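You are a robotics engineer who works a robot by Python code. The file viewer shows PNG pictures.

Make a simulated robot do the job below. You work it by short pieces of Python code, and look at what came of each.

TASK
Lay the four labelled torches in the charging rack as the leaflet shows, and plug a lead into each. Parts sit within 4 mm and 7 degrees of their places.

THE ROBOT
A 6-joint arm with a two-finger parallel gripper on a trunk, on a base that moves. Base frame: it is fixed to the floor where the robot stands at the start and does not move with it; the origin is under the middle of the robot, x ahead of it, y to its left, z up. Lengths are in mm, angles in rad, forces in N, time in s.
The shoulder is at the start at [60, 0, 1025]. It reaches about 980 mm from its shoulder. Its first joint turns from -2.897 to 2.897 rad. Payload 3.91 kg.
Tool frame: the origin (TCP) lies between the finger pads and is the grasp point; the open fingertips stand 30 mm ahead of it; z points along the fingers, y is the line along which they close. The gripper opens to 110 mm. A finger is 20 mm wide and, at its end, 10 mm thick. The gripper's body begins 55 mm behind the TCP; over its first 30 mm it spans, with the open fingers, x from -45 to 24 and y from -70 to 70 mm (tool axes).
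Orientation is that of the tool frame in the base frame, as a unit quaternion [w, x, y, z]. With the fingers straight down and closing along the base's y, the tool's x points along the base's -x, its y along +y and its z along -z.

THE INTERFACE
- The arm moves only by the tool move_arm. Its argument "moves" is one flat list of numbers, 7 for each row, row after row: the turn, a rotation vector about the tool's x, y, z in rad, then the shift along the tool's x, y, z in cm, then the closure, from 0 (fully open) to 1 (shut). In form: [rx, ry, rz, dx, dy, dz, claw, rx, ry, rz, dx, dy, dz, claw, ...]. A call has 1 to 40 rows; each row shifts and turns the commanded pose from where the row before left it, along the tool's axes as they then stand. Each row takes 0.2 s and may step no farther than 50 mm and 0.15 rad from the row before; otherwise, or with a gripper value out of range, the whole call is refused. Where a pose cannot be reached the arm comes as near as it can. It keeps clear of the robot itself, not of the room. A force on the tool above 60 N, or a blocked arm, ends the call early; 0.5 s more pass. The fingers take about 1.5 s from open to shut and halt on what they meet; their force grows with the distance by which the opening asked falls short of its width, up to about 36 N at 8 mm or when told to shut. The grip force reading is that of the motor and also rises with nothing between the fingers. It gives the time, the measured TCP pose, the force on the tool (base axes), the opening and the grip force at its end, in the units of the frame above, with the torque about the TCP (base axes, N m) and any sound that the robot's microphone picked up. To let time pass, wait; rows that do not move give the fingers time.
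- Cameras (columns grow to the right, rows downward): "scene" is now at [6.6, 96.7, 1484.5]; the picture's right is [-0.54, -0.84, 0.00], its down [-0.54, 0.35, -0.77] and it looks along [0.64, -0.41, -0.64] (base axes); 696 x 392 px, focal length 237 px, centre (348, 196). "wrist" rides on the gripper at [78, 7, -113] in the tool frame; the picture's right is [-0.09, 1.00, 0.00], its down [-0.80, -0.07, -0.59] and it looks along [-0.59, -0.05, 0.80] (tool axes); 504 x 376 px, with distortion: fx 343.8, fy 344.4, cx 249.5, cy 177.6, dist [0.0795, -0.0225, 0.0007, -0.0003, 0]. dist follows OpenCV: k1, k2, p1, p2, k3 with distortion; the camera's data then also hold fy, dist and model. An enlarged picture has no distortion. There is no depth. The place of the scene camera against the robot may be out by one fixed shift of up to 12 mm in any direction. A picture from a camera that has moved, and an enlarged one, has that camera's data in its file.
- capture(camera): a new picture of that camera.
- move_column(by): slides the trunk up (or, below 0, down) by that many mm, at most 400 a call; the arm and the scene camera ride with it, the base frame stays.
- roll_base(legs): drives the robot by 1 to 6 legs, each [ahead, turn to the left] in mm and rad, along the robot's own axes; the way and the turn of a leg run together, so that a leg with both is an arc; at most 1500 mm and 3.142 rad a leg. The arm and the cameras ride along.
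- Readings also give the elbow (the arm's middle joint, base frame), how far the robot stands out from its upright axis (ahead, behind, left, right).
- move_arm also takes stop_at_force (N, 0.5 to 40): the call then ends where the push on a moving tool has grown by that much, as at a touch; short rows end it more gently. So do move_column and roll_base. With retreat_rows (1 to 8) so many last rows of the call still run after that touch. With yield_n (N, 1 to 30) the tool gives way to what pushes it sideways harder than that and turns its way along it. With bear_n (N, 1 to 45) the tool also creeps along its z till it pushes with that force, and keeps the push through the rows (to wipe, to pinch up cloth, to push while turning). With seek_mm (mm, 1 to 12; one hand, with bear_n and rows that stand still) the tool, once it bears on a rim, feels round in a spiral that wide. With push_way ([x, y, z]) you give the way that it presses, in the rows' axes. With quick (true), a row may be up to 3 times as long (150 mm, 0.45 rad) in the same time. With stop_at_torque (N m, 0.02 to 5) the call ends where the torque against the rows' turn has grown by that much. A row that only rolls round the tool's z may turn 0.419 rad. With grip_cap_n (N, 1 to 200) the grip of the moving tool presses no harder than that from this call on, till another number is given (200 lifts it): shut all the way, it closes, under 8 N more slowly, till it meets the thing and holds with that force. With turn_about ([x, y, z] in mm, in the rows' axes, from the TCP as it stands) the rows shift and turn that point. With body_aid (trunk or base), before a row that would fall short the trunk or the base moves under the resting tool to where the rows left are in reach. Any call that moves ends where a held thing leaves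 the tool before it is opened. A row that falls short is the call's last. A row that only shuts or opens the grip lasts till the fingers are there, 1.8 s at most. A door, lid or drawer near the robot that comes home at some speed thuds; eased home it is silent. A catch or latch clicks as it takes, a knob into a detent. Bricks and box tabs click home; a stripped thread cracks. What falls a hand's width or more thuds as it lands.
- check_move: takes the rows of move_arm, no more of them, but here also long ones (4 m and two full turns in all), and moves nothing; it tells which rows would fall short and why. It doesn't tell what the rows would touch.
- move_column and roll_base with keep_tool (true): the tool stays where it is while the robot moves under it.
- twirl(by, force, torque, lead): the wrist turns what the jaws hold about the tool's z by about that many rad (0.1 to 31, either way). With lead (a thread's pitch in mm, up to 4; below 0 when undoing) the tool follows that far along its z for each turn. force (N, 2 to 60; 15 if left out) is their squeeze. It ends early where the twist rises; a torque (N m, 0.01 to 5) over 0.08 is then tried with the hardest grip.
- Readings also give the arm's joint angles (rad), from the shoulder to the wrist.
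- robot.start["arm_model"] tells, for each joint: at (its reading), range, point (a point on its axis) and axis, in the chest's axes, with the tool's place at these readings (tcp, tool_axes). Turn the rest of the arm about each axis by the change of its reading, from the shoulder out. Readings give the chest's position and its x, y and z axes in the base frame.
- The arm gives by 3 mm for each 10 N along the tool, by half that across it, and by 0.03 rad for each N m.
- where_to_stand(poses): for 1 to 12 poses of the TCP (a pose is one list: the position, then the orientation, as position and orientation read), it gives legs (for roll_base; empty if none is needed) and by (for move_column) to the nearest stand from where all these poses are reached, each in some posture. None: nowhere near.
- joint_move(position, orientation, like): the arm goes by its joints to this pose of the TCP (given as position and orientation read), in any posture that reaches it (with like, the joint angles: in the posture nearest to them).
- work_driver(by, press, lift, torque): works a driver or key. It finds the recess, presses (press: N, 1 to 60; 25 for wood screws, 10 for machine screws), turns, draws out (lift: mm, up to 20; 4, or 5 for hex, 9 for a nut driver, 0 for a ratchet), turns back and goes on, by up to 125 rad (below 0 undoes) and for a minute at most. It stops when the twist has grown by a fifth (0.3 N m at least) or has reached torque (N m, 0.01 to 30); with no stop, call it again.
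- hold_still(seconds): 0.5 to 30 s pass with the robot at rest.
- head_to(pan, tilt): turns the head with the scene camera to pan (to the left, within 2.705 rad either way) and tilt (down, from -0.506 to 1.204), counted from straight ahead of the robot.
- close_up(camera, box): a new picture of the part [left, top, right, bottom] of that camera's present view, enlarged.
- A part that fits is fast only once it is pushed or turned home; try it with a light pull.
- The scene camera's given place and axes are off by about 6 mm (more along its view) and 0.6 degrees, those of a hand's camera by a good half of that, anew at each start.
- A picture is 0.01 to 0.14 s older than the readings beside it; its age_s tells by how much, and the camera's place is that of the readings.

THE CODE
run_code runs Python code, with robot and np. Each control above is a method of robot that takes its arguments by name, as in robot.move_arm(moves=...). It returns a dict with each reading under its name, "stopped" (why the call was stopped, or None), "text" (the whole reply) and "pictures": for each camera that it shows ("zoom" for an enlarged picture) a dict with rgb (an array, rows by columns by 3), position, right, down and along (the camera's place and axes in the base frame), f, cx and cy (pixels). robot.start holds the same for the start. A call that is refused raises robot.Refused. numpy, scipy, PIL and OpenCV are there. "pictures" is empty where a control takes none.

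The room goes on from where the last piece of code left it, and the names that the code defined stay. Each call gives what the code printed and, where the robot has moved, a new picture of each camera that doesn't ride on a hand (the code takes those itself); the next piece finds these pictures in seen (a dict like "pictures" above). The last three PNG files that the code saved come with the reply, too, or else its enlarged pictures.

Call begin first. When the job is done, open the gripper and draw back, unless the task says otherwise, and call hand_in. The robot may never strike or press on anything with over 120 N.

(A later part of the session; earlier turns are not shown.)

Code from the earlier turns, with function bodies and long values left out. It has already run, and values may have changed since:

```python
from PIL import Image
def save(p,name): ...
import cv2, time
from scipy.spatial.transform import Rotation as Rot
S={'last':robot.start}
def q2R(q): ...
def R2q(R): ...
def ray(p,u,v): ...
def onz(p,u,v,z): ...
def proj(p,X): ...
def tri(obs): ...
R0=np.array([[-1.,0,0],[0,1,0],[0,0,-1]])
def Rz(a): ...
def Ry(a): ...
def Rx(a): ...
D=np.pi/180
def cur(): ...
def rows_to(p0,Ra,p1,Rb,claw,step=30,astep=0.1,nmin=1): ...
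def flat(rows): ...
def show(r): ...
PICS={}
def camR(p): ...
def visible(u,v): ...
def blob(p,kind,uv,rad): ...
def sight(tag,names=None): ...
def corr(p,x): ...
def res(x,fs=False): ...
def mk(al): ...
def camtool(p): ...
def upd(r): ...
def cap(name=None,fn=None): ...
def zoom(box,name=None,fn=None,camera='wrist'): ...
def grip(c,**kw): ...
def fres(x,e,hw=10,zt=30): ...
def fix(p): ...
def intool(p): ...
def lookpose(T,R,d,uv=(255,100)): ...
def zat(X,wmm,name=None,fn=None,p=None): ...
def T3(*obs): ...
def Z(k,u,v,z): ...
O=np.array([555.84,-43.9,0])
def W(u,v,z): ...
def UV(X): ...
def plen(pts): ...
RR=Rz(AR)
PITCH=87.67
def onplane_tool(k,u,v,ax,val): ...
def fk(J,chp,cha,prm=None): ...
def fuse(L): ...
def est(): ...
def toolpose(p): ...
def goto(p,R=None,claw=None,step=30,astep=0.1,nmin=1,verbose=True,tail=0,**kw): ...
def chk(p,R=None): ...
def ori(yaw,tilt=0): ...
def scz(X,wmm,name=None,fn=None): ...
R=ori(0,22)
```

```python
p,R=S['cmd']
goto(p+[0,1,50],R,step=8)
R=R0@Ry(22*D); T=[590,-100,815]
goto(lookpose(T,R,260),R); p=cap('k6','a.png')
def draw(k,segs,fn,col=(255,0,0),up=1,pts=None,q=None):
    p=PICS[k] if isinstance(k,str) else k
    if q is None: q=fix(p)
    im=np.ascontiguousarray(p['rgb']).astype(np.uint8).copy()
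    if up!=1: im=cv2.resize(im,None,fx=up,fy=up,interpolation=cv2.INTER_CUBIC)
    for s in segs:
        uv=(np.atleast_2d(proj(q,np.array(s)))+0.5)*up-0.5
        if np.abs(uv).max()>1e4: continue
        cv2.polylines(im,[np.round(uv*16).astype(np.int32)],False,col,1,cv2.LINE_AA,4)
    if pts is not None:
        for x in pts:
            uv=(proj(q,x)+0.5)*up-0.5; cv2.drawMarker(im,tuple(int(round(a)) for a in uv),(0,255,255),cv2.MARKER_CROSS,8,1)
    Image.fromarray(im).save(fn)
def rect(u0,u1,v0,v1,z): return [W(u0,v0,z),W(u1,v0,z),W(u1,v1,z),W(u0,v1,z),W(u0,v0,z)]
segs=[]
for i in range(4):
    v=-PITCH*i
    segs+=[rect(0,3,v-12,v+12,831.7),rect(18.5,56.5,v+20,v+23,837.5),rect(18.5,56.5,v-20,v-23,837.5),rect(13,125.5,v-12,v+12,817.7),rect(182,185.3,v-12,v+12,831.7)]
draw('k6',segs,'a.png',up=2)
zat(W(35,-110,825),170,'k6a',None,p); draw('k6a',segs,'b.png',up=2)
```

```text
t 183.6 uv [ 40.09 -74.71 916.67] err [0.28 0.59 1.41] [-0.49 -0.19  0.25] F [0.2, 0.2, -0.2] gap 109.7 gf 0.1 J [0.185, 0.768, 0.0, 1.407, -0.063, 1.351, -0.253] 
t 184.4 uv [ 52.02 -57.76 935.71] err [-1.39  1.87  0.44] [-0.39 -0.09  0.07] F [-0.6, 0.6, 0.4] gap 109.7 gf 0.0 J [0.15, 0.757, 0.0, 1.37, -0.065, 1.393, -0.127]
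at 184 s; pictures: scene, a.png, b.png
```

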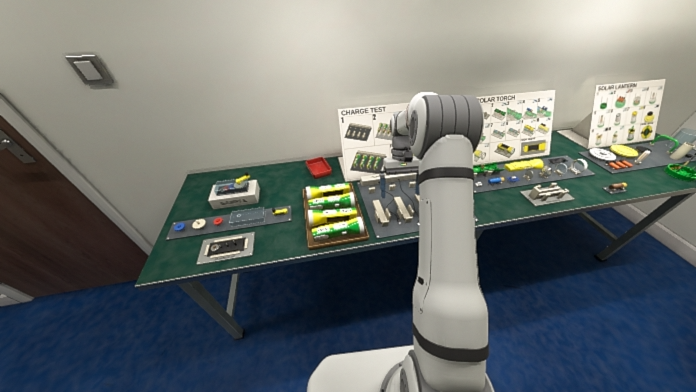

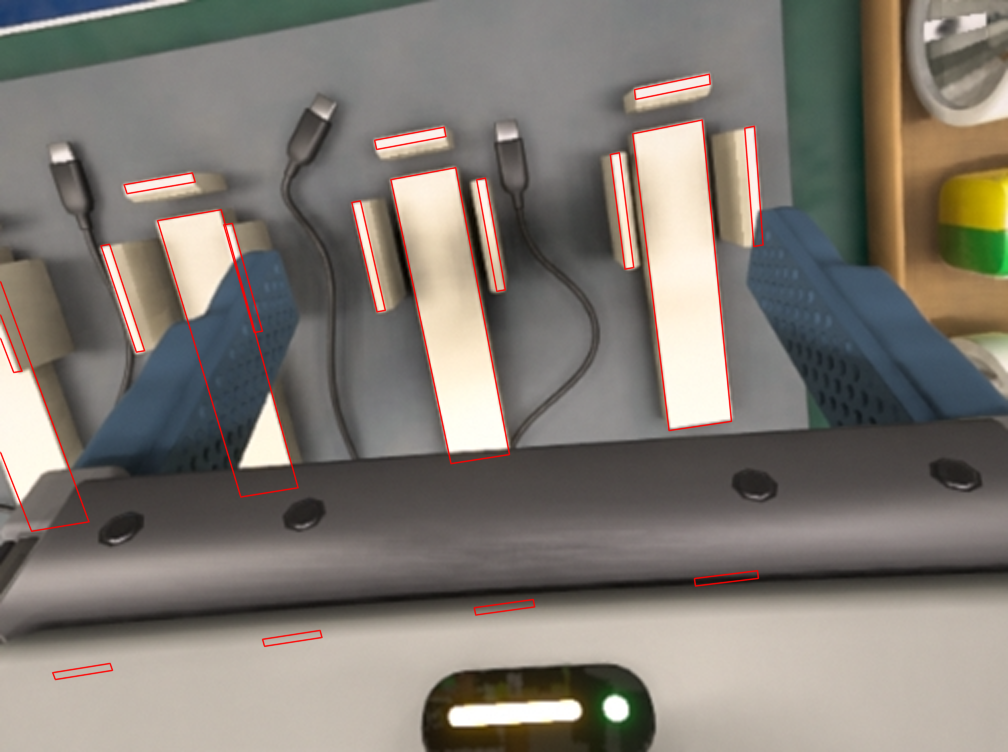

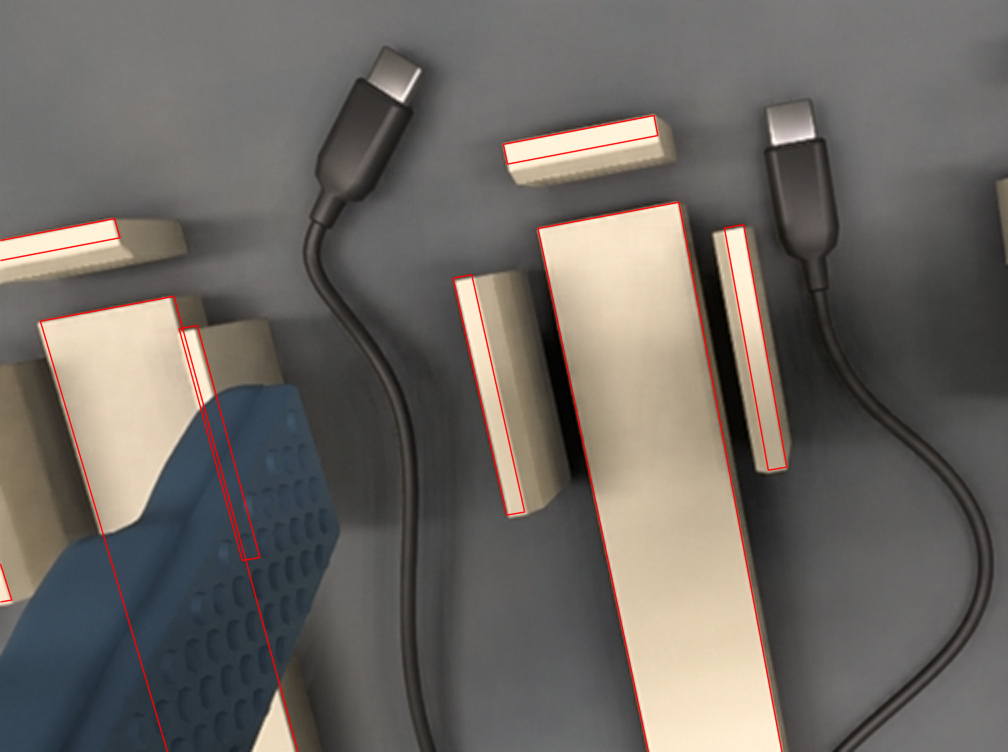

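```python
def boxpts(x0,x1,y0,y1,z0,z1,s=6):
    g=np.stack(np.meshgrid(*[np.linspace(a,b,max(2,int(np.ceil(abs(b-a)/s))+1)) for a,b in ((x0,x1),(y0,y1),(z0,z1))],indexing='ij'),-1)
    m=np.zeros(g.shape[:3],bool); m[[0,-1]]=True; m[:,[0,-1]]=True; m[:,:,[0,-1]]=True
    return g[m]
_fixed={'body':boxpts(-24,24,-58,58,-110,-55),'box':boxpts(-45,-23,-21,21,-108,-66),'cam':np.r_[boxpts(72,106,-12,24,-148,-112),boxpts(40,75,0,12,-140,-124)],
 'wrist':np.array([[r*np.cos(a),r*np.sin(a),z] for a in np.linspace(0,2*np.pi,30) for z,r in [(zz,42) for zz in range(-180,-109,8)]+[(zz,62) for zz in range(-260,-179,10)]])}
def handpts(g):
    d=dict(_fixed); h=g/2
    d['tips']=np.r_[boxpts(-10,10,h,h+10.5,0,30,3),boxpts(-10,10,-h,-h-10.5,0,30,3)]
    d['fingers']=np.r_[boxpts(-10,10,h,h+16,-55,0,4),boxpts(-10,10,-h,-h-16,-55,0,4),boxpts(-13,13,h,h+16,-70,-44),boxpts(-13,13,-h,-h-16,-70,-44)]
    return d
def sdbox(P,lo,hi):
    q=np.maximum(np.array(lo)-P,P-np.array(hi)); return np.linalg.norm(np.maximum(q,0),axis=1)+np.minimum(q.max(1),0)
OB={'table':((-62,-2000,740),(700,1000,800)),'plate':((-45,-346,795),(268,47,806)),'rail':((227,-332,800),(264,36,838)),'kit':((95,-900,800),(300,-398,850)),'kit2':((-50,-900,800),(95,-560,850)),'left':((-50,340,800),(400,900,880))}
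for i in range(4):
    v=-PITCH*i
    OB['tail%d'%(i+1)]=((0,v-12,800),(6,v+12,832)); OB['head%d'%(i+1)]=((179,v-12,800),(185.5,v+12,832)); OB['bed%d'%(i+1)]=((13,v-12,800),(125.5,v+12,818))
    OB['wl%d'%(i+1)]=((18.5,v+18,800),(56.5,v+23,837.7)); OB['wr%d'%(i+1)]=((18.5,v-23,800),(56.5,v-18,837.7))
OB['tray']=((-50,65,800),(255,290,864))
TORCH={}
def sdtorch(Pw,T):
    o,R=T; L=(Pw-o)@R   # x along the axis from the tail, z up
    d=sdbox(L,(0,-TW,-TH),(TC0+10,TW,TH))
    r=np.hypot(L[:,1],L[:,2]); rr=np.interp(L[:,0],[TC0,TC1],[TH,TR])
    dx=np.maximum(TC0-L[:,0],L[:,0]-TL); dr=r-rr
    d2=np.hypot(np.maximum(dx,0),np.maximum(dr,0))+np.minimum(np.maximum(dx,dr),0)
    return np.minimum(d,d2)
def clear(p,R,g,skip=(),extra=None):
    best=(1e9,)
    hp=handpts(g)
    if extra is not None: hp['held']=extra
    for hn,H in hp.items():
        Pw=H@R.T+p; Pu=(Pw-O)@RR; zmin=Pu[:,2].min()
        c=[]
        for k,(lo,hi) in OB.items():
            if k in skip or (hn,k) in skip or zmin-hi[2]>min(best[0],60): continue
            c.append((sdbox(Pu,lo,hi).min(),hn,k))
        for k,T in TORCH.items():
            if k in skip or (hn,k) in skip: continue
            c.append((sdtorch(Pw,T).min(),hn,k))
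        dl=((815+0.42*(Pw[:,2]-800))-Pw[:,0])*0.92; dl=np.maximum(dl,Pw[:,2]-1100); dl=np.maximum(dl,Pw[:,1]-95)
        c.append((dl.min(),hn,'leaflet'))
        best=min([best]+c)
    return best
def pathclear(p0,Ra,p1,Rb,g0,g1,skip=(),extra=None):
    rv=Rot.from_matrix(Ra.T@Rb).as_rotvec(); n=int(max(2,np.linalg.norm(p1-p0)/6,np.linalg.norm(rv)/0.05))
    st=clear(p0,Ra,g0,skip,extra); best=(1e9,)
    for s in np.linspace(0,1,n+1)[1:]:
        for g in ({g0,g1} if abs(g0-g1)>3 else {g1}):
            best=min(best,clear(p0+s*(p1-p0),Ra@Rot.from_rotvec(rv*s).as_matrix(),g,skip,extra))
    return st,best
_goto=goto
def goto(p,R=None,claw=None,margin=10,skip=(),**kw):
    p0,Ra=S['cmd']; p=np.array(p,float); Rb=Ra if R is None else R
    g0=S['last']['finger_gap']; g1=g0 if (claw is None or claw==S['claw']) else 110*(1-claw)
    st,b=pathclear(p0,Ra,p,Rb,g0,g1,skip,S.get('held'))
    if b[0]<margin and b[0]<st[0]-0.3: raise RuntimeError('clearance %s'%str(b))
    if kw.get('verbose',True): print('[clr %.1f %s %s]'%(b+('',''))[:3],end=' ')
    return _goto(p,R,claw,**kw)
def plugpose(k,tipL,tipR,frL,frR,rel):
    t=(Z(k,*tipL,810.3)+Z(k,*tipR,810.3))/2; f=(Z(k,*frL,809.6)+Z(k,*frR,809.6))/2; r=Z(k,*rel,809.2)
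    a=t-r; a[2]=0; a/=np.linalg.norm(a); ua=RR.T@a
    print('tip',UV(t),'front',UV(f),'relief',UV(r),'heading off -u',np.arctan2(-ua[1],-ua[0])/D,'metal w',np.linalg.norm(Z(k,*tipL,809.6)-Z(k,*tipR,809.6)),'body w',np.linalg.norm(Z(k,*frL,809.6)-Z(k,*frR,809.6)))
    return f,a
f2,a2=plugpose('q2',(308,28),(365,69),(260,75),(339,133),(165,288))
f1,a1=plugpose('q1',(198,40),(272,39),(191,108),(290,104),(256,338))
print([UV(Z('q1',u,v,809.2)) for u,v in [(200,243),(299,240),(212,274),(293,270),(233,288),(273,286)]])
t=time.time(); print(clear(*S['cmd'],110),time.time()-t)
```

```text
tip [ -18.75 -117.89  810.3 ] front [ -13.4  -122.21  809.6 ] relief [   4.97 -138.49  809.2 ] heading off -u -40.973848690320494 metal w 7.4465638738562605 body w 10.473674164483134
tip [ -0.18 -55.62 810.3 ] front [  6.61 -55.61 809.6 ] relief [ 31.4  -55.91 809.2 ] heading off -u -0.5300380606508036 metal w 7.850140021875165 body w 10.600328146574244
[array([ 20.61, -61.19, 809.2 ]), array([ 21.18, -50.4 , 809.2 ]), array([ 24.05, -60.17, 809.2 ]), array([ 24.34, -51.29, 809.2 ]), array([ 25.75, -58.  , 809.2 ]), array([ 25.89, -53.6 , 809.2 ])]
(np.float64(71.4160045977195), 'tips', 'tray') 0.002372264862060547
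at 184 s; pictures: none, as the robot has not moved
```

```python
def brief(r):
    return (r['stopped'] or '')[:90]
def _goto(p,R=None,claw=None,step=30,astep=0.1,nmin=1,verbose=True,tail=0,**kw):
    p0,Ra=S['cmd']; p=np.array(p,float)
    if R is None: R=Ra
    if claw is None: claw=S['claw']
    S['claw']=claw
    rows=rows_to(p0,Ra,p,R,claw,step,astep,nmin)+[[0,0,0,0,0,0,claw]]*tail
    for i in range(0,len(rows),40):
        r=upd(robot.move_arm(moves=flat(rows[i:i+40]),**kw))
        if r['stopped']: break
    pe,Re=est()
    S['cmd']=(pe,Re) if (r['stopped'] or np.linalg.norm(pe-p)>6) else (p,R)
    if verbose:
        print('t',r['t'],'uv',UV(pe),'err',RR.T@(pe-p),RR.T@Rot.from_matrix(Re@R.T).as_rotvec()/D,'F',RR.T@np.array(r.get('mean force',r['ft_force'])),'gap',r['finger_gap'],'gf',r['grip_force'],'J',r['joint angles'],'STOP '+brief(r) if r['stopped'] else '')
    if r['stopped'] and 'stop_at_force' not in kw: raise RuntimeError(r['text'])
    return r
def settle(p,R=None,tol=0.7,n=2,**kw):
    # go to p and trim the standing offset of the commanded pose
    r=goto(p,R,tail=1,**kw)
    for i in range(n):
        cap(); pe,Re=est(); pc,Rc=S['cmd']; e=pe-pc; er=Rot.from_matrix(Re@Rc.T).as_rotvec()
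        if np.abs(e).max()<tol and np.abs(er).max()<0.35*D: break
        S['cmd']=(pc+0.8*e,Rot.from_rotvec(0.7*er).as_matrix()@Rc)
        r=_goto(pc,Rc,tail=1)
    return r
c=f2-8*a2; c[2]=0
goto(c+[0,0,900],ori(-41),claw=0.81)
settle(c+[0,0,850],step=10,margin=3)
p=cap(); zat(f2,70,'g9','a.png',p)
```

```text
[clr 32.4 tips wl2] t 186.7 uv [  -7.2  -125.87  900.77] err [0.15 1.59 0.77] [-0.31 -0.11  0.07] F [ 0.44  0.46 -1.2 ] gap 66.3 gf 0.1 J [0.326, 0.553, 0.0, 1.817, -0.007, 0.768, 0.298] 
Traceback (most recent call last):
  File "code45", line 30, in <module>
    settle(c+[0,0,850],step=10,margin=3)
    ~~~~~~^^^^^^^^^^^^^^^^^^^^^^^^^^^^^^
  File "code45", line 21, in settle
    r=goto(p,R,tail=1,**kw)
  File "code44", line 58, in goto
    if b[0]<margin and b[0]<st[0]-0.3: raise RuntimeError('clearance %s'%str(b))
                                       ^^^^^^^^^^^^^^^^^^^^^^^^^^^^^^^^^^^^^^^^^
RuntimeError: clearance (np.float64(-1.6719192175476252), 'tips', 'wr2')
at 187 s; pictures: scene
```

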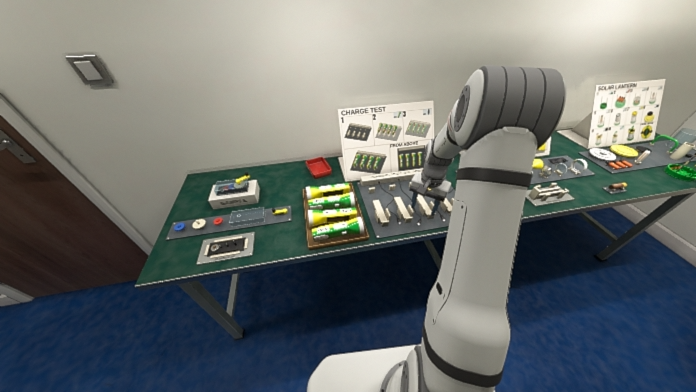

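```python
grip(0.81)
settle(c+[0,0,850],step=10,margin=3)
p=cap(); zat(f2,70,'g9','a.png',p)
```

```text
t 189.6 pos [560.6, -168.8, 900.4] q [0.002, 0.306, 0.952, -0.002] F [0.1, -0.2, 0.4] T [-0.01, 0.02, -0.01] gap 20.4 gf 0.1 stop None
[clr 5.8 tips tail2] t 191.0 uv [  -6.15 -126.79  852.44] err [1.2  0.66 2.44] [-0.31 -0.05  0.01] F [ 0.34  0.37 -0.5 ] gap 20.4 gf 0.1 J [0.326, 0.639, 0.0, 1.829, -0.009, 0.672, 0.302] 
t 191.7 uv [  -7.72 -126.56  849.34] err [-0.36  0.9  -0.66] [-0.31 -0.05  0.07] F [-1.09  1.21  0.3 ] gap 20.4 gf 0.1 J [0.328, 0.641, 0.0, 1.836, -0.009, 0.663, 0.298]
at 192 s; pictures: scene, a.png
```

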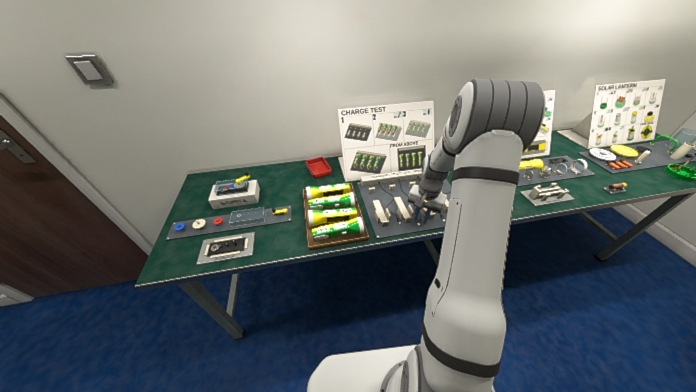

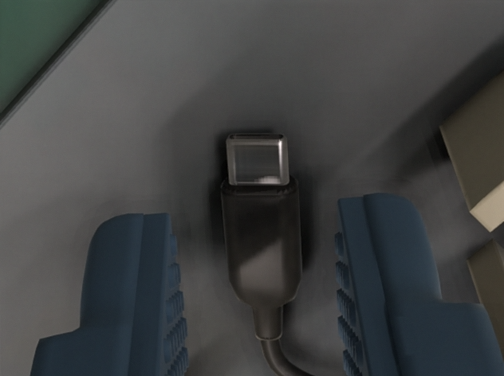

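```python
goto(c+[0,0,837.3],step=1.5,stop_at_force=3,tail=1,margin=0)
grip(1.0,grip_cap_n=15)
goto(c+[0,0,843],step=3,margin=0)
goto(W(-12,-131.5,843),ori(8),step=3,stop_at_force=4,margin=3)
goto(W(-22,-131.5,840),ori(8),step=1,stop_at_force=2.5,margin=2)
p=cap('g10','a.png')
scz(W(100,-120,830),420,None,'b.png')
```

```text
[clr 1.3 tips plate] t 193.9 uv [  -8.35 -126.72  837.7 ] err [-0.99  0.73  0.4 ] [-0.3  -0.05  0.02] F [ 0.   0.  -0.4] gap 20.4 gf 0.0 J [0.328, 0.663, 0.0, 1.838, -0.009, 0.639, 0.3] 
t 195.6 pos [560.1, -171.2, 838.3] q [0.0, 0.305, 0.952, 0.001] F [0.2, 0.0, 0.1] T [-0.01, -0.02, 0.03] gap 10.5 gf 14.2 stop None
[clr 4.1 tips plate] t 196.5 uv [  -8.42 -127.75  842.2 ] err [-1.06 -0.29 -0.8 ] [ 0.1  -0.07  0.08] F [0.17 0.79 0.2 ] gap 10.4 gf 15.0 J [0.332, 0.654, 0.0, 1.836, 0.003, 0.651, 0.286] 
[clr 7.0 tips plate] t 198.8 uv [ -12.52 -130.8   842.46] err [-0.52  0.7  -0.54] [ 0.16 -0.01  0.24] F [ 0.41 -0.94 -1.3 ] gap 10.4 gf 15.0 J [0.342, 0.651, 0.0, 1.841, 0.005, 0.651, -0.585] 
[clr 4.0 tips plate] t 201.6 uv [ -22.47 -132.12  839.51] err [-0.47 -0.62 -0.49] [ 0.16 -0.01  0.13] F [ 1.29 -0.22  0.1 ] gap 10.4 gf 14.4 J [0.351, 0.642, 0.0, 1.873, 0.005, 0.628, -0.59]
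at 202 s; pictures: scene, a.png, b.png
```

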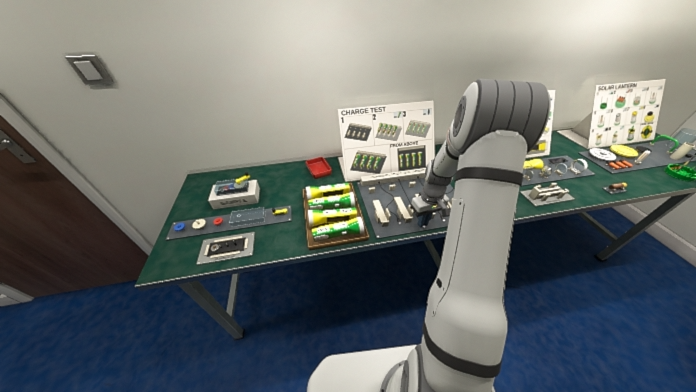

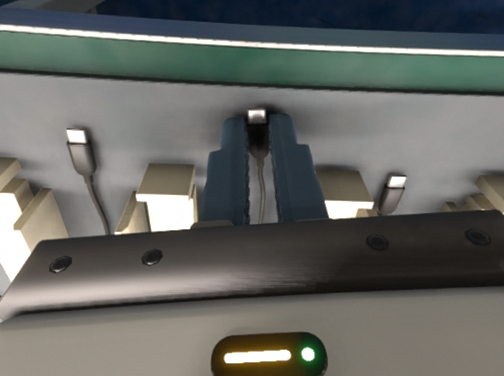

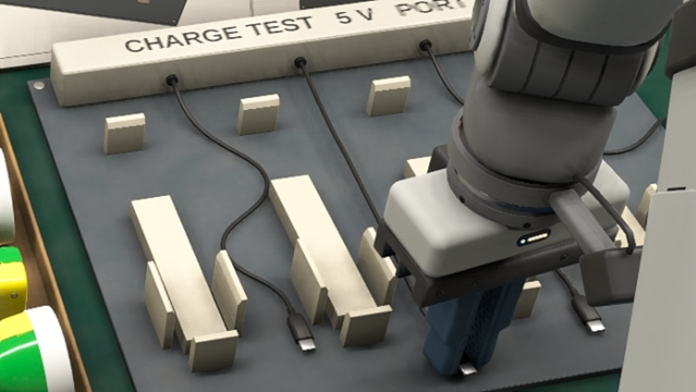

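```python
goto(W(-21.5,-131.5,837.3),ori(6),step=1,stop_at_force=2.5,margin=0)
grip(0.8)
goto(W(-21.5,-131.5,890),step=10,margin=0)
p=cap(); zat(W(-20,-131,809),70,'q2b','a.png',p)
S['p1c']=f1
print(clear(W(8,-55.7,837.3),ori(0),16), clear(W(7,-54,837.3),ori(0),17))
```

```text
[clr 1.3 tips plate] t 202.5 uv [ -22.46 -131.26  836.56] err [-0.96  0.24 -0.74] [ 0.23 -0.16  0.3 ] F [1.52 1.26 0.  ] gap 10.4 gf 14.5 J [0.351, 0.646, 0.0, 1.876, 0.007, 0.62, -0.56] 
t 203.6 pos [546.3, -176.9, 836.7] q [0.001, -0.098, 0.995, 0.002] F [-0.6, -0.6, -0.1] T [-0.01, -0.01, -0.01] gap 22.3 gf 0.1 stop None
[clr 7.9 tips plate] t 205.3 uv [ -22.81 -131.34  889.43] err [-1.31  0.16 -0.57] [ 0.2  -0.18 -0.1 ] F [0.17 0.79 0.  ] gap 22.3 gf 0.0 J [0.351, 0.55, 0.0, 1.861, 0.005, 0.73, -0.552] 
(np.float64(0.5000000000000036), 'fingers', 'wl2') (np.float64(1.2999999999999545), 'tips', 'plate')
at 205 s; pictures: scene, a.png
```

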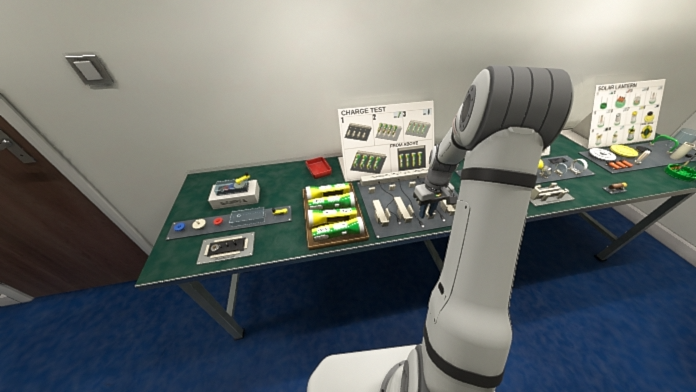

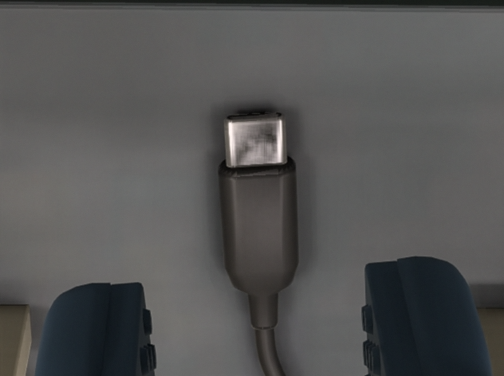

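```python
f2,a2=plugpose('q2b',(225,117),(283,114),(218,168),(296,163),(264,328))
goto(W(5,-54.6,890),ori(0),claw=0.845); grip(0.845)
settle(W(5,-54.6,868),step=8,margin=1.5)
p=cap(); zat(W(8,-58,815),70,'g11',None,p)
def footprint(z,g=None,pose=None):
    pe,Re=pose if pose is not None else est(); g=S['last']['finger_gap'] if g is None else g; segs=[]
    tip=pe+Re@[0,0,30]; dz=np.array([0,0,z-tip[2]])
    for s in(1,-1):
        segs.append([pe+Re@np.array([x,s*y,30])+dz for x,y in [(-10,g/2),(10,g/2),(10,g/2+10.5),(-10,g/2+10.5),(-10,g/2)]])
    return segs
draw('g11',footprint(809.2)+footprint(831.7),'a.png',up=2)
```

```text
tip [ -30.78 -130.86  810.3 ] front [ -23.48 -130.23  809.6 ] relief [   1.79 -128.47  809.2 ] heading off -u 4.197801957610157 metal w 7.777891336361176 body w 10.683508603882949
[clr 22.6 tips wl2] t 206.3 uv [  2.24 -54.93 889.21] err [-2.76 -0.33 -0.79] [-0.28 -0.07 -0.14] F [-0.12 -0.19  0.9 ] gap 17.9 gf 0.0 J [0.19, 0.546, 0.0, 1.873, -0.009, 0.721, -0.276] 
t 207.0 pos [562.6, -99.0, 889.7] q [0.001, -0.046, 0.999, -0.001] F [0.1, 0.3, -0.2] T [-0.01, 0.02, -0.02] gap 17.9 gf 0.1 stop None
[clr 3.5 tips wl2] t 208.0 uv [  3.12 -53.12 866.38] err [-1.88  1.48 -1.62] [-0.14 -0.03 -0.05] F [-0.79  0.17  0.1 ] gap 17.9 gf 0.0 J [0.188, 0.586, 0.0, 1.881, -0.005, 0.675, -0.278] 
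t 208.9 uv [  5.31 -54.58 868.32] err [0.31 0.02 0.32] [-0.15 -0.06 -0.08] F [-0.71 -0.03  0.5 ] gap 17.9 gf 0.1 J [0.19, 0.586, 0.0, 1.874, -0.005, 0.681, -0.279]
at 209 s; pictures: scene, a.png
```

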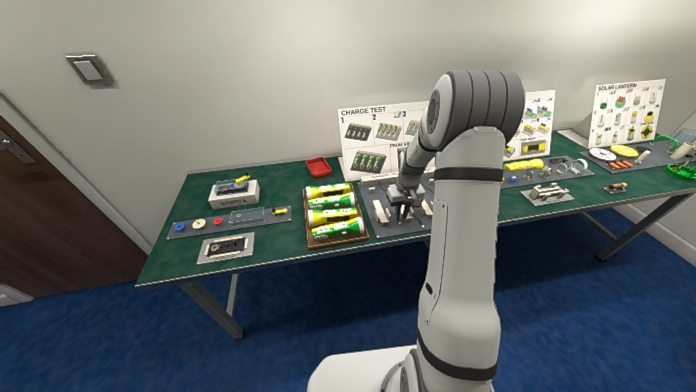

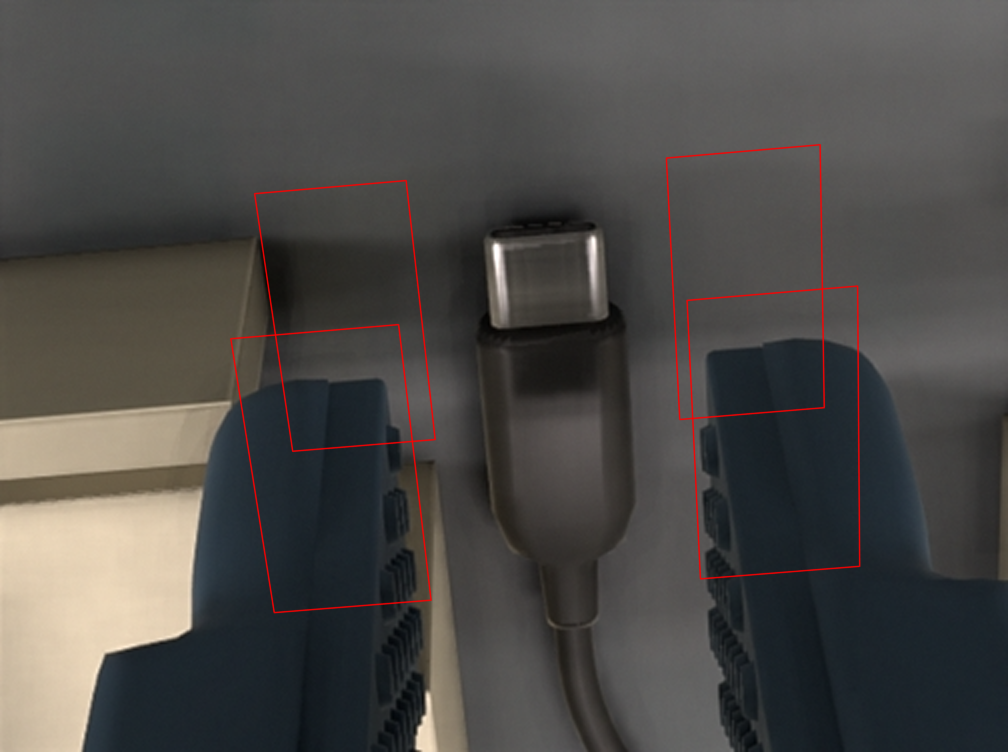

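```python
goto(W(5.5,-53.7,865),step=2,margin=1)
r=goto(W(5.5,-53.7,837.3),step=2,stop_at_force=3,tail=1,margin=0)
assert est()[0][2]<839
grip(1.0,grip_cap_n=15)
zat(W(8,-55,812),60,'g12','a.png')
goto(W(3,-51,842),step=2,stop_at_force=4,margin=0)
goto(W(-15,-43.8,842),step=3,stop_at_force=3,margin=1)
goto(W(-29,-43.8,840),step=1,stop_at_force=2.5,margin=1)
scz(W(100,-120,830),420,None,'b.png')
```

```text
[clr 3.0 tips wl2] t 209.4 uv [  5.54 -53.62 865.63] err [0.04 0.08 0.63] [-0.15 -0.06 -0.05] F [ 1.   -0.09 -0.3 ] gap 17.9 gf 0.0 J [0.188, 0.592, 0.0, 1.874, -0.005, 0.675, -0.278] 
[clr 1.3 tips plate] t 212.6 uv [  7.11 -54.62 837.5 ] err [ 1.61 -0.92  0.2 ] [-0.15 -0.09 -0.05] F [0.43 0.26 0.1 ] gap 17.9 gf 0.2 J [0.188, 0.644, 0.0, 1.876, -0.005, 0.62, -0.278] 
t 214.2 pos [568.0, -98.3, 837.3] q [0.0, -0.046, 0.999, 0.0] F [0.4, 0.3, 0.7] T [0.01, -0.03, 0.0] gap 9.9 gf 17.1 stop None
[clr 3.6 tips plate] t 215.2 uv [  3.72 -51.63 842.06] err [ 0.72 -0.63  0.06] [ 0.03  0.02 -0.1 ] F [-1.09  0.2  -0.2 ] gap 9.9 gf 16.8 J [0.187, 0.63, 0.0, 1.888, 0.002, 0.623, -0.281] 
[clr 6.0 tips plate] t 216.9 uv [-14.35 -45.79 841.96] err [ 0.65 -1.99 -0.04] [ 0.04 -0.02 -0.1 ] F [-0.12 -0.19  0.1 ] gap 9.9 gf 16.7 J [0.185, 0.599, 0.0, 1.951, 0.002, 0.592, -0.279] 
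[clr 4.0 tips plate] t 220.4 uv [-27.4  -45.95 841.36] err [ 1.6  -2.15  1.36] [ 0.01 -0.1  -0.1 ] F [-0.22 -0.18 -0.6 ] gap 9.9 gf 16.8 J [0.194, 0.579, 0.0, 1.995, 0.002, 0.565, -0.288]
at 221 s; pictures: scene, a.png, b.png
```

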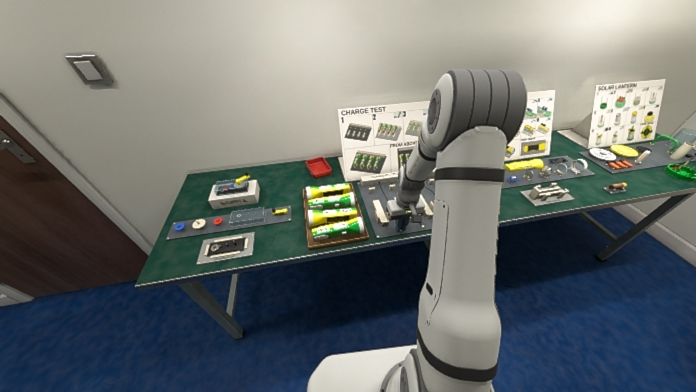

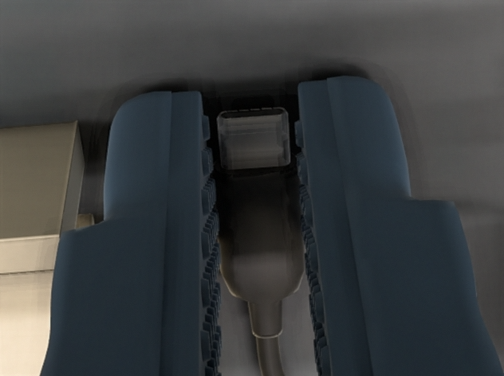

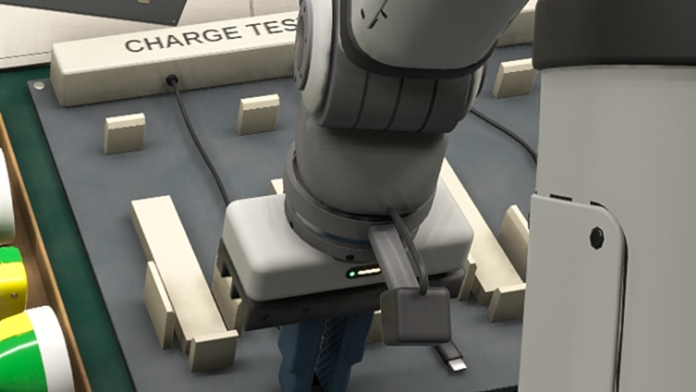

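```python
goto(W(-31.5,-41.7,836.3),step=1,stop_at_force=2.5,margin=-1)
grip(0.8)
p,R=S['cmd']; goto(p+[0,0,55],step=10,margin=0)
p=cap(); zat(W(-20,-44,809),70,'q1b','a.png',p)
goto(W(-8,-219,895)); p=cap(); zat(W(-5,-219,809),70,'q3b','b.png',p)
goto(W(100,-375,895)); p=cap(); zat(W(103,-375,804),70,'q4b','c.png',p)
```

```text
[clr 0.3 tips plate] t 221.8 uv [-30.   -43.32 837.5 ] err [ 1.5  -1.62  1.2 ] [ 0.02 -0.06 -0.1 ] F [ 1.03 -0.8   0.3 ] gap 9.9 gf 16.8 J [0.19, 0.583, 0.0, 2.005, 0.002, 0.552, -0.284] 
t 223.3 pos [528.5, -90.6, 838.7] q [0.0, -0.046, 0.999, 0.0] F [0.6, -0.5, 0.0] T [0.0, 0.0, -0.05] gap 22.0 gf 0.0 stop None
[clr 6.4 tips plate] t 224.9 uv [-31.11 -44.09 892.7 ] err [ 0.39 -2.39  1.4 ] [ 0.04 -0.02 -0.09] F [-0.31  1.03 -0.5 ] gap 22.0 gf 0.1 J [0.192, 0.475, 0.0, 1.993, 0.002, 0.674, -0.286] 
[clr 31.9 tips wl4] t 226.5 uv [  -7.92 -219.67  895.97] err [ 0.08 -0.67  0.97] [ 0.13 -0.02  0.01] F [ 0.68 -0.26 -0.6 ] gap 22.0 gf 0.1 J [0.48, 0.651, 0.0, 1.651, 0.003, 0.841, -0.576] 
[clr 15.1 tips kit] t 228.3 uv [ 100.55 -376.03  895.69] err [ 0.55 -1.03  0.69] [ 0.14 -0.   -0.01] F [-1.02 -0.21 -0.4 ] gap 22.0 gf 0.1 J [0.576, 1.173, 0.0, 0.618, 0.002, 1.353, -0.67]
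at 228 s; pictures: scene, a.png, b.png, c.png
```

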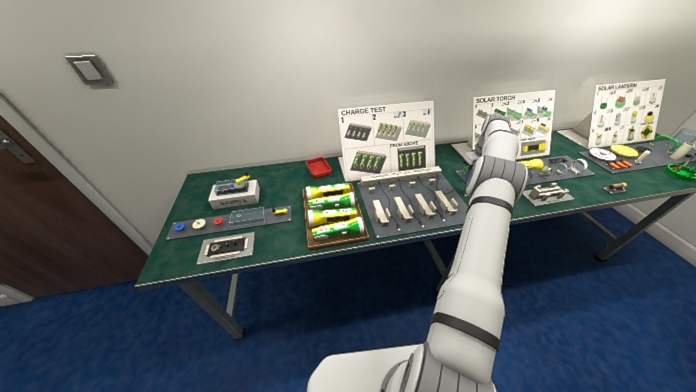

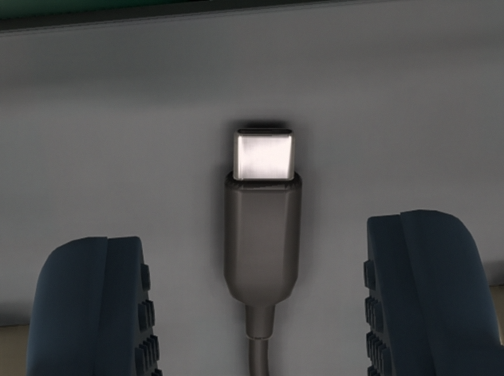

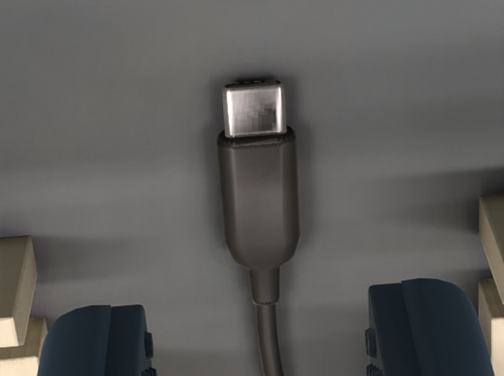

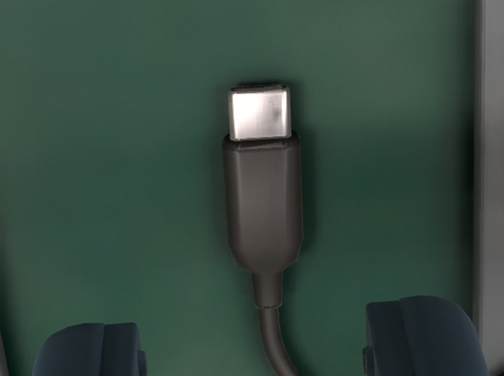

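```python
def plugpose(k,tipL,tipR,frL,frR,rel,z0=806):
    t=(Z(k,*tipL,z0+4.3)+Z(k,*tipR,z0+4.3))/2; f=(Z(k,*frL,z0+3.6)+Z(k,*frR,z0+3.6))/2; r=Z(k,*rel,z0+3.2)
    a=t-r; a[2]=0; a/=np.linalg.norm(a); ua=RR.T@a
    print('tip',UV(t),'front',UV(f),'relief',UV(r),'heading off -u',np.arctan2(-ua[1],-ua[0])/D,'body w',np.linalg.norm(Z(k,*frL,z0+3.6)-Z(k,*frR,z0+3.6)))
    return f,a
def hd(a): ua=RR.T@a; return np.arctan2(-ua[1],-ua[0])/D
f1,a1=plugpose('q1b',(234,132),(295,132),(224,180),(302,180),(259,338))
f3,a3=plugpose('q3b',(222,87),(283,83),(217,138),(295,133),(267,302))
f4,a4=plugpose('q4b',(228,90),(290,87),(222,141),(299,137),(269,305),800)
c=f4-8*a4; c[2]=0
settle(c+[0,0,845],ori(hd(a4)),step=10,margin=1)
p=cap(); zat(f4,70,'g13',None,p); draw('g13',footprint(803.2),'a.png',up=1)
```

```text
tip [-28.58 -41.87 810.3 ] front [-21.31 -42.59 809.6 ] relief [  3.94 -45.02 809.2 ] heading off -u -5.530607213015211 body w 10.765428264543885
tip [ -19.72 -218.02  810.3 ] front [ -12.56 -218.08  809.6 ] relief [  12.54 -218.35  809.2 ] heading off -u -0.5897501838900864 body w 10.559330373533669
tip [  89.14 -373.25  804.3 ] front [  96.28 -373.55  803.6 ] relief [ 121.24 -374.09  803.2 ] heading off -u -1.501342479222642 body w 10.472388863728662
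Traceback (most recent call last):
  File "code52", line 12, in <module>
    settle(c+[0,0,845],ori(hd(a4)),step=10,margin=1)
    ~~~~~~^^^^^^^^^^^^^^^^^^^^^^^^^^^^^^^^^^^^^^^^^^
  File "code45", line 21, in settle
    r=goto(p,R,tail=1,**kw)
  File "code44", line 58, in goto
    if b[0]<margin and b[0]<st[0]-0.3: raise RuntimeError('clearance %s'%str(b))
                                       ^^^^^^^^^^^^^^^^^^^^^^^^^^^^^^^^^^^^^^^^^
RuntimeError: clearance (np.float64(-3.0104627610901957), 'fingers', 'kit')
at 228 s; pictures: none, as the robot has not moved
```

```python
print([UV(Z('k4',u,v,z)) for u,v,z in [(88,77,806),(142,222,806),(72,118,820),(60,195,830),(75,178,830)]])
OB['kit']=((100,-900,800),(300,-402,807)); OB['kitp']=((105,-900,800),(300,-415,845))
settle(c+[0,0,845],ori(hd(a4)),step=10,margin=1)
p=cap(); zat(f4,90,'g13',None,p); draw('g13',footprint(803.2),'a.png',up=1)
```

```text
[array([  97.73, -412.54,  806.  ]), array([ 250.85, -417.6 ,  806.  ]), array([ 126.1 , -433.01,  820.  ]), array([ 192.18, -469.4 ,  830.  ]), array([ 177.52, -448.52,  830.  ])]
[clr 10.3 tips kit] t 230.0 uv [ 105.31 -375.39  845.98] err [ 1.04 -1.64  0.98] [ 0.04 -0.12 -0.05] F [-0.03 -0.3  -0.4 ] gap 22.0 gf 0.1 J [0.571, 1.234, 0.0, 0.628, 0.002, 1.279, -0.637] 
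t 230.5 uv [ 103.53 -375.01  844.58] err [-0.74 -1.25 -0.42] [ 0.07 -0.07 -0.05] F [ 0.38  0.87 -0.4 ] gap 22.0 gf 0.1 J [0.571, 1.229, 0.0, 0.642, 0.002, 1.272, -0.637] 
t 231.0 uv [ 104.49 -374.05  844.68] err [ 0.22 -0.3  -0.32] [ 0.05 -0.09 -0.06] F [-0.21 -0.08  0.8 ] gap 22.0 gf 0.2 J [0.571, 1.225, 0.0, 0.648, 0.002, 1.269, -0.637]
at 231 s; pictures: scene, a.png
```

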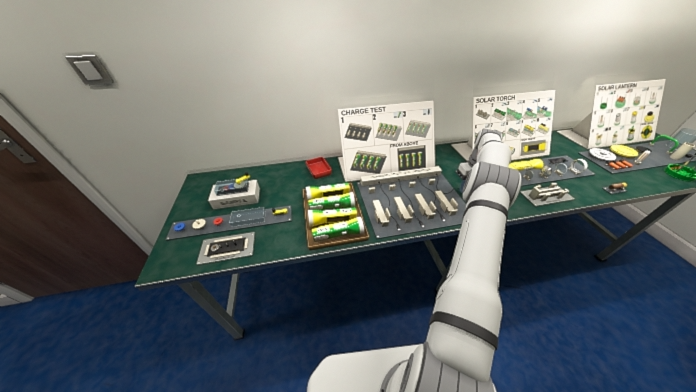

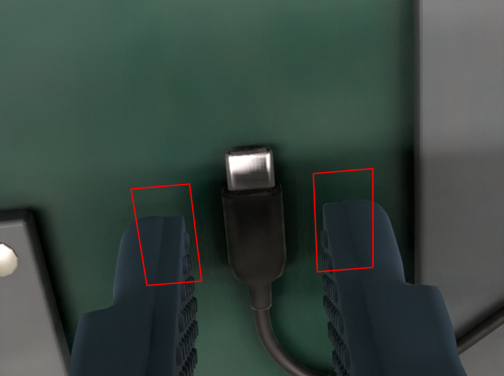

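```python
r=goto(c+[0,0,831.3],step=1.5,stop_at_force=3,tail=1,margin=0)
grip(1.0,grip_cap_n=15)
goto(c+[0,0,852],step=5,margin=0)
goto(W(40,-345,852),ori(0),step=5,stop_at_force=4,margin=3)
goto(W(-10,-310,845),ori(0),step=4,stop_at_force=3,margin=3)
goto(W(-23,-309,841),ori(0),step=1,stop_at_force=2.5,margin=2)
cap('g14','a.png')
scz(W(100,-260,830),420,None,'b.png')
```

```text
[clr 1.3 tips table] t 233.4 uv [ 103.99 -372.91  832.29] err [-0.29  0.85  0.99] [ 0.04 -0.11  0.  ] F [ 0.89 -0.18 -0.5 ] gap 22.0 gf 0.1 J [0.569, 1.236, 0.0, 0.661, 0.002, 1.244, -0.637] 
t 235.1 pos [694.5, -405.8, 833.2] q [0.0, -0.036, 0.999, 0.002] F [0.3, -1.2, -0.3] T [-0.01, -0.05, -0.03] gap 9.8 gf 16.9 stop None
[clr 8.2 tips table] t 236.4 uv [ 104.44 -372.98  852.24] err [0.16 0.78 0.24] [ 0.13 -0.01  0.33] F [ 0.38 -0.24  0.2 ] gap 9.8 gf 16.6 J [0.569, 1.213, 0.0, 0.653, 0.0, 1.276, -0.644] 
[clr 16.0 tips plate] t 239.8 uv [  40.4  -343.65  851.88] err [ 0.4   1.35 -0.12] [ 0.02 -0.   -0.14] F [ 0.4  -1.14 -0.6 ] gap 9.8 gf 16.5 J [0.593, 0.969, 0.0, 1.159, 0.0, 1.014, -0.684] 
[clr 9.0 tips plate] t 243.4 uv [  -9.   -309.12  846.43] err [1.   0.88 1.43] [-0.03 -0.1  -0.08] F [-0.67  0.36  0.1 ] gap 9.8 gf 16.8 J [0.6, 0.831, 0.0, 1.457, 0.0, 0.852, -0.693] 
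[clr 5.0 tips plate] t 246.5 uv [ -21.6  -308.64  841.86] err [1.4  0.36 0.86] [-0.03 -0.18 -0.15] F [ 1.4  -0.03 -0.1 ] gap 9.8 gf 16.4 J [0.613, 0.815, 0.0, 1.504, 0.002, 0.819, -0.705]
at 247 s; pictures: scene, a.png, b.png
```

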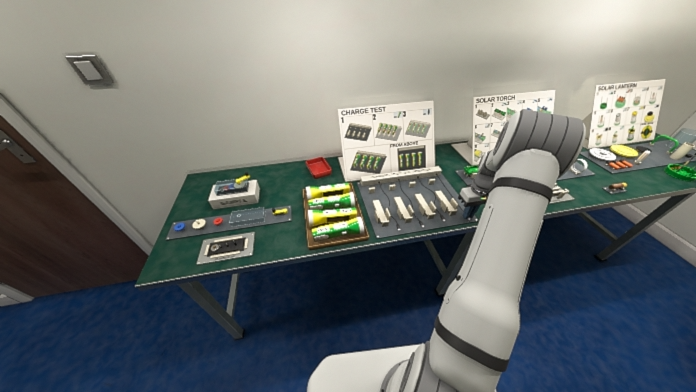

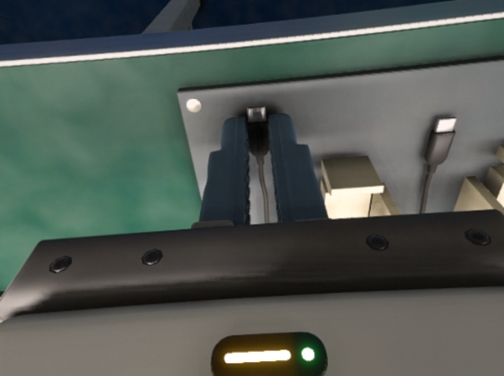

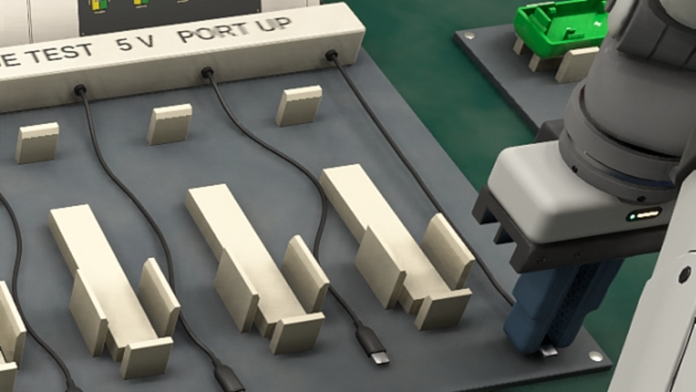

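```python
goto(W(-22.5,-309,836.5),step=1,stop_at_force=2.5,margin=-1)
grip(0.8)
p,R=S['cmd']; goto(p+[0,0,55],step=10,margin=0)
p=cap(); zat(W(-20,-309,809),70,'q4c','a.png',p)
c=f3-8*a3; c[2]=0
goto(c+[0,0,890],ori(hd(a3)),claw=0.82); grip(0.82)
settle(c+[0,0,872],step=8,margin=2)
goto(c+[0,0,845],step=4,stop_at_force=3,margin=1)
r=goto(c+[0,0,837.3],step=1.5,stop_at_force=3,tail=1,margin=0)
assert est()[0][2]<839.5
grip(1.0,grip_cap_n=15)
goto(c+[-2,0,842],step=3,margin=0)
goto(W(-23,-219.2,841),ori(0),step=1,stop_at_force=2.5,margin=1)
p,R=S['cmd']; goto([p[0],p[1],836.8],step=1,stop_at_force=2.5,margin=-1)
grip(0.8)
p,R=S['cmd']; goto(p+[0,0,55],step=10,margin=0)
p=cap(); zat(W(-20,-219,809),70,'q3c','b.png',p)
```

```text
[clr 0.5 tips plate] t 247.7 uv [ -21.16 -307.55  837.39] err [1.34 1.45 0.89] [ 0.04 -0.09 -0.15] F [ 1.26 -0.52  0.  ] gap 9.8 gf 16.1 J [0.611, 0.824, 0.0, 1.503, 0.002, 0.815, -0.703] 
t 249.0 pos [564.0, -352.5, 838.0] q [0.001, -0.049, 0.999, 0.001] F [0.3, 0.4, 0.3] T [-0.01, 0.0, 0.0] gap 21.8 gf 0.0 stop None
[clr 6.6 tips plate] t 250.6 uv [ -22.24 -307.18  893.43] err [0.26 1.82 1.93] [ 0.06 -0.14  0.29] F [ 0.11  0.09 -0.2 ] gap 21.8 gf 0.0 J [0.611, 0.74, 0.0, 1.487, 0.002, 0.913, -0.712] 
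[clr 25.7 tips wr3] t 252.1 uv [  -4.02 -218.01  889.77] err [ 0.54  0.15 -0.23] [-0.13 -0.05 -0.02] F [-0.16 -0.69  0.3 ] gap 24.0 gf 0.0 J [0.471, 0.661, 0.0, 1.649, -0.002, 0.829, -0.552] 
t 252.9 pos [572.2, -260.7, 890.4] q [-0.001, -0.043, 0.999, -0.001] F [0.2, 0.7, -0.3] T [0.05, 0.0, -0.02] gap 19.5 gf 0.0 stop None
[clr 13.5 tips wr3] t 254.0 uv [  -3.89 -217.29  872.28] err [0.67 0.87 0.28] [-0.08  0.08  0.12] F [-0.09  0.11 -0.3 ] gap 19.5 gf 0.1 J [0.471, 0.691, 0.0, 1.653, -0.002, 0.798, -0.555] 
t 254.6 uv [  -4.62 -218.35  872.2 ] err [-0.07 -0.19  0.2 ] [-0.11  0.03  0.12] F [-0.36  0.44 -0.8 ] gap 19.5 gf 0.1 J [0.473, 0.689, 0.0, 1.655, -0.002, 0.796, -0.557] 
[clr 9.0 tips plate] t 256.4 uv [  -4.85 -218.26  845.01] err [-0.29 -0.09  0.01] [-0.07  0.08  0.12] F [-0.79  0.17  0.3 ] gap 19.5 gf 0.0 J [0.473, 0.735, 0.0, 1.662, -0.002, 0.745, -0.557] 
[clr 1.3 tips plate] t 257.9 uv [  -4.24 -217.18  837.58] err [0.32 0.99 0.28] [-0.11  0.03  0.12] F [-0.38 -0.87 -0.1 ] gap 19.5 gf 0.0 J [0.471, 0.745, 0.0, 1.665, -0.002, 0.73, -0.555] 
t 259.6 pos [571.4, -261.4, 837.0] q [-0.001, -0.043, 0.999, -0.001] F [0.2, 0.1, 0.3] T [0.0, -0.01, 0.0] gap 10.2 gf 19.5 stop None
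[clr 3.6 tips plate] t 260.4 uv [  -7.09 -217.6   843.  ] err [-0.55  0.38  1.  ] [-0.12  0.03  0.15] F [0.41 0.06 0.4 ] gap 10.2 gf 19.8 J [0.473, 0.731, 0.0, 1.674, -0.003, 0.735, -0.557] 
[clr 5.0 tips plate] t 264.6 uv [ -22.11 -219.02  841.29] err [0.89 0.18 0.29] [-0.08 -0.08  0.08] F [ 2.36 -0.52 -0.5 ] gap 10.2 gf 19.5 J [0.49, 0.712, 0.0, 1.719, -0.002, 0.707, -0.583] STOP stopped in row 17: the force on the tool changed by as much as was asked; the commanded po
[clr 0.8 tips plate] t 266.2 uv [ -22.86 -218.83  837.75] err [-0.74  0.19  0.95] [-0.06 -0.05  0.06] F [2.82 0.04 1.4 ] gap 10.2 gf 19.1 J [0.49, 0.717, 0.0, 1.723, -0.002, 0.698, -0.585] STOP stopped in row 5: the force on the tool changed by as much as was asked; the commanded pos
t 267.6 pos [553.4, -264.5, 837.9] q [0.001, -0.048, 0.999, 0.0] F [-0.1, 0.0, -0.1] T [-0.01, 0.01, 0.04] gap 21.9 gf 0.1 stop None
[clr 7.8 tips plate] t 269.2 uv [ -22.93 -220.4   892.43] err [-0.08 -1.57 -0.33] [-0.   -0.   -0.09] F [ 0.26 -0.43 -0.5 ] gap 21.9 gf 0.0 J [0.494, 0.628, 0.0, 1.705, -0.002, 0.805, -0.586]
at 269 s; pictures: scene, a.png, b.png
```

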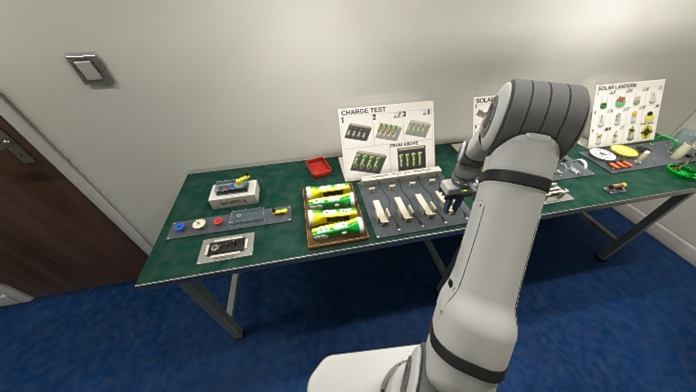

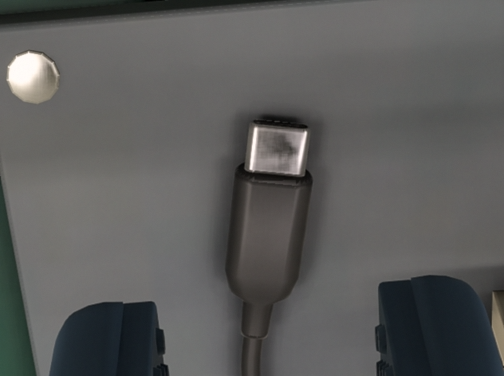

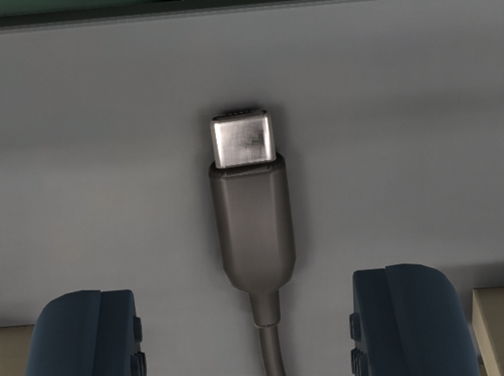

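```python
f4,a4=plugpose('q4c',(248,123),(310,127),(234,171),(313,177),(255,337))
f3,a3=plugpose('q3c',(209,116),(271,111),(208,168),(286,160),(265,325))
goto(W(-10,-200,950),claw=0)
R=ori(0,20)
goto(lookpose(W(105,-150,810),R,420),R); cap('all1','a.png')
goto(lookpose([605.5,149.4,852],R0@Ry(22*D),290),R0@Ry(22*D))
p=cap('t3'); zat([605.5,140,845],200,'t3a','b.png',p)
R=R0@Ry(-25*D)
goto(lookpose([540,125,835],R,290),R)
p=cap('t4'); zat([540,128,835],200,'t4a','c.png',p)
```

```text
tip [ -28.94 -304.9   810.3 ] front [ -21.86 -306.09  809.6 ] relief [   3.11 -310.52  809.2 ] heading off -u -9.94549314809293 body w 10.875171773765446
tip [ -30.85 -219.9   810.3 ] front [ -23.4  -219.49  809.6 ] relief [   1.79 -218.64  809.2 ] heading off -u 2.2103690076582843 body w 10.751691578461465
[clr 38.2 tips tail3] t 270.4 uv [ -10.11 -199.98  949.85] err [-0.11  0.02 -0.15] [-0.21 -0.   -0.1 ] F [-0.31 -0.07 -0.5 ] gap 93.5 gf 1.3 J [0.449, 0.546, 0.0, 1.667, -0.005, 0.923, -0.541] 
[clr 180.6 wrist leaflet] t 272.4 uv [ 115.18 -146.74 1089.77] err [ 0.72 -0.59 -0.9 ] [-0.17  0.29 -0.04] F [-0.25 -0.48 -0.8 ] gap 109.9 gf 0.1 J [0.243, 0.956, 0.0, 0.56, -0.126, 1.958, -0.363] 
[clr 180.7 wrist leaflet] t 275.3 uv [  92.65  187.37 1000.73] err [ 1.66 -0.26 -1.52] [ 0.02  0.39 -0.04] F [ 0.44  0.36 -0.1 ] gap 109.9 gf 0.1 J [-0.229, 0.773, 0.0, 1.154, 0.086, 1.597, 0.215] 
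[clr 67.9 tips tray] t 277.5 uv [-91.   181.44 955.06] err [2.32 1.05 0.44] [-0.02  0.02 -0.12] F [ 0.13  0.29 -0.4 ] gap 109.9 gf 0.1 J [-0.401, 0.105, 0.0, 2.409, -0.646, 0.279, 0.995]
at 277 s; pictures: scene, a.png, b.png, c.png
```

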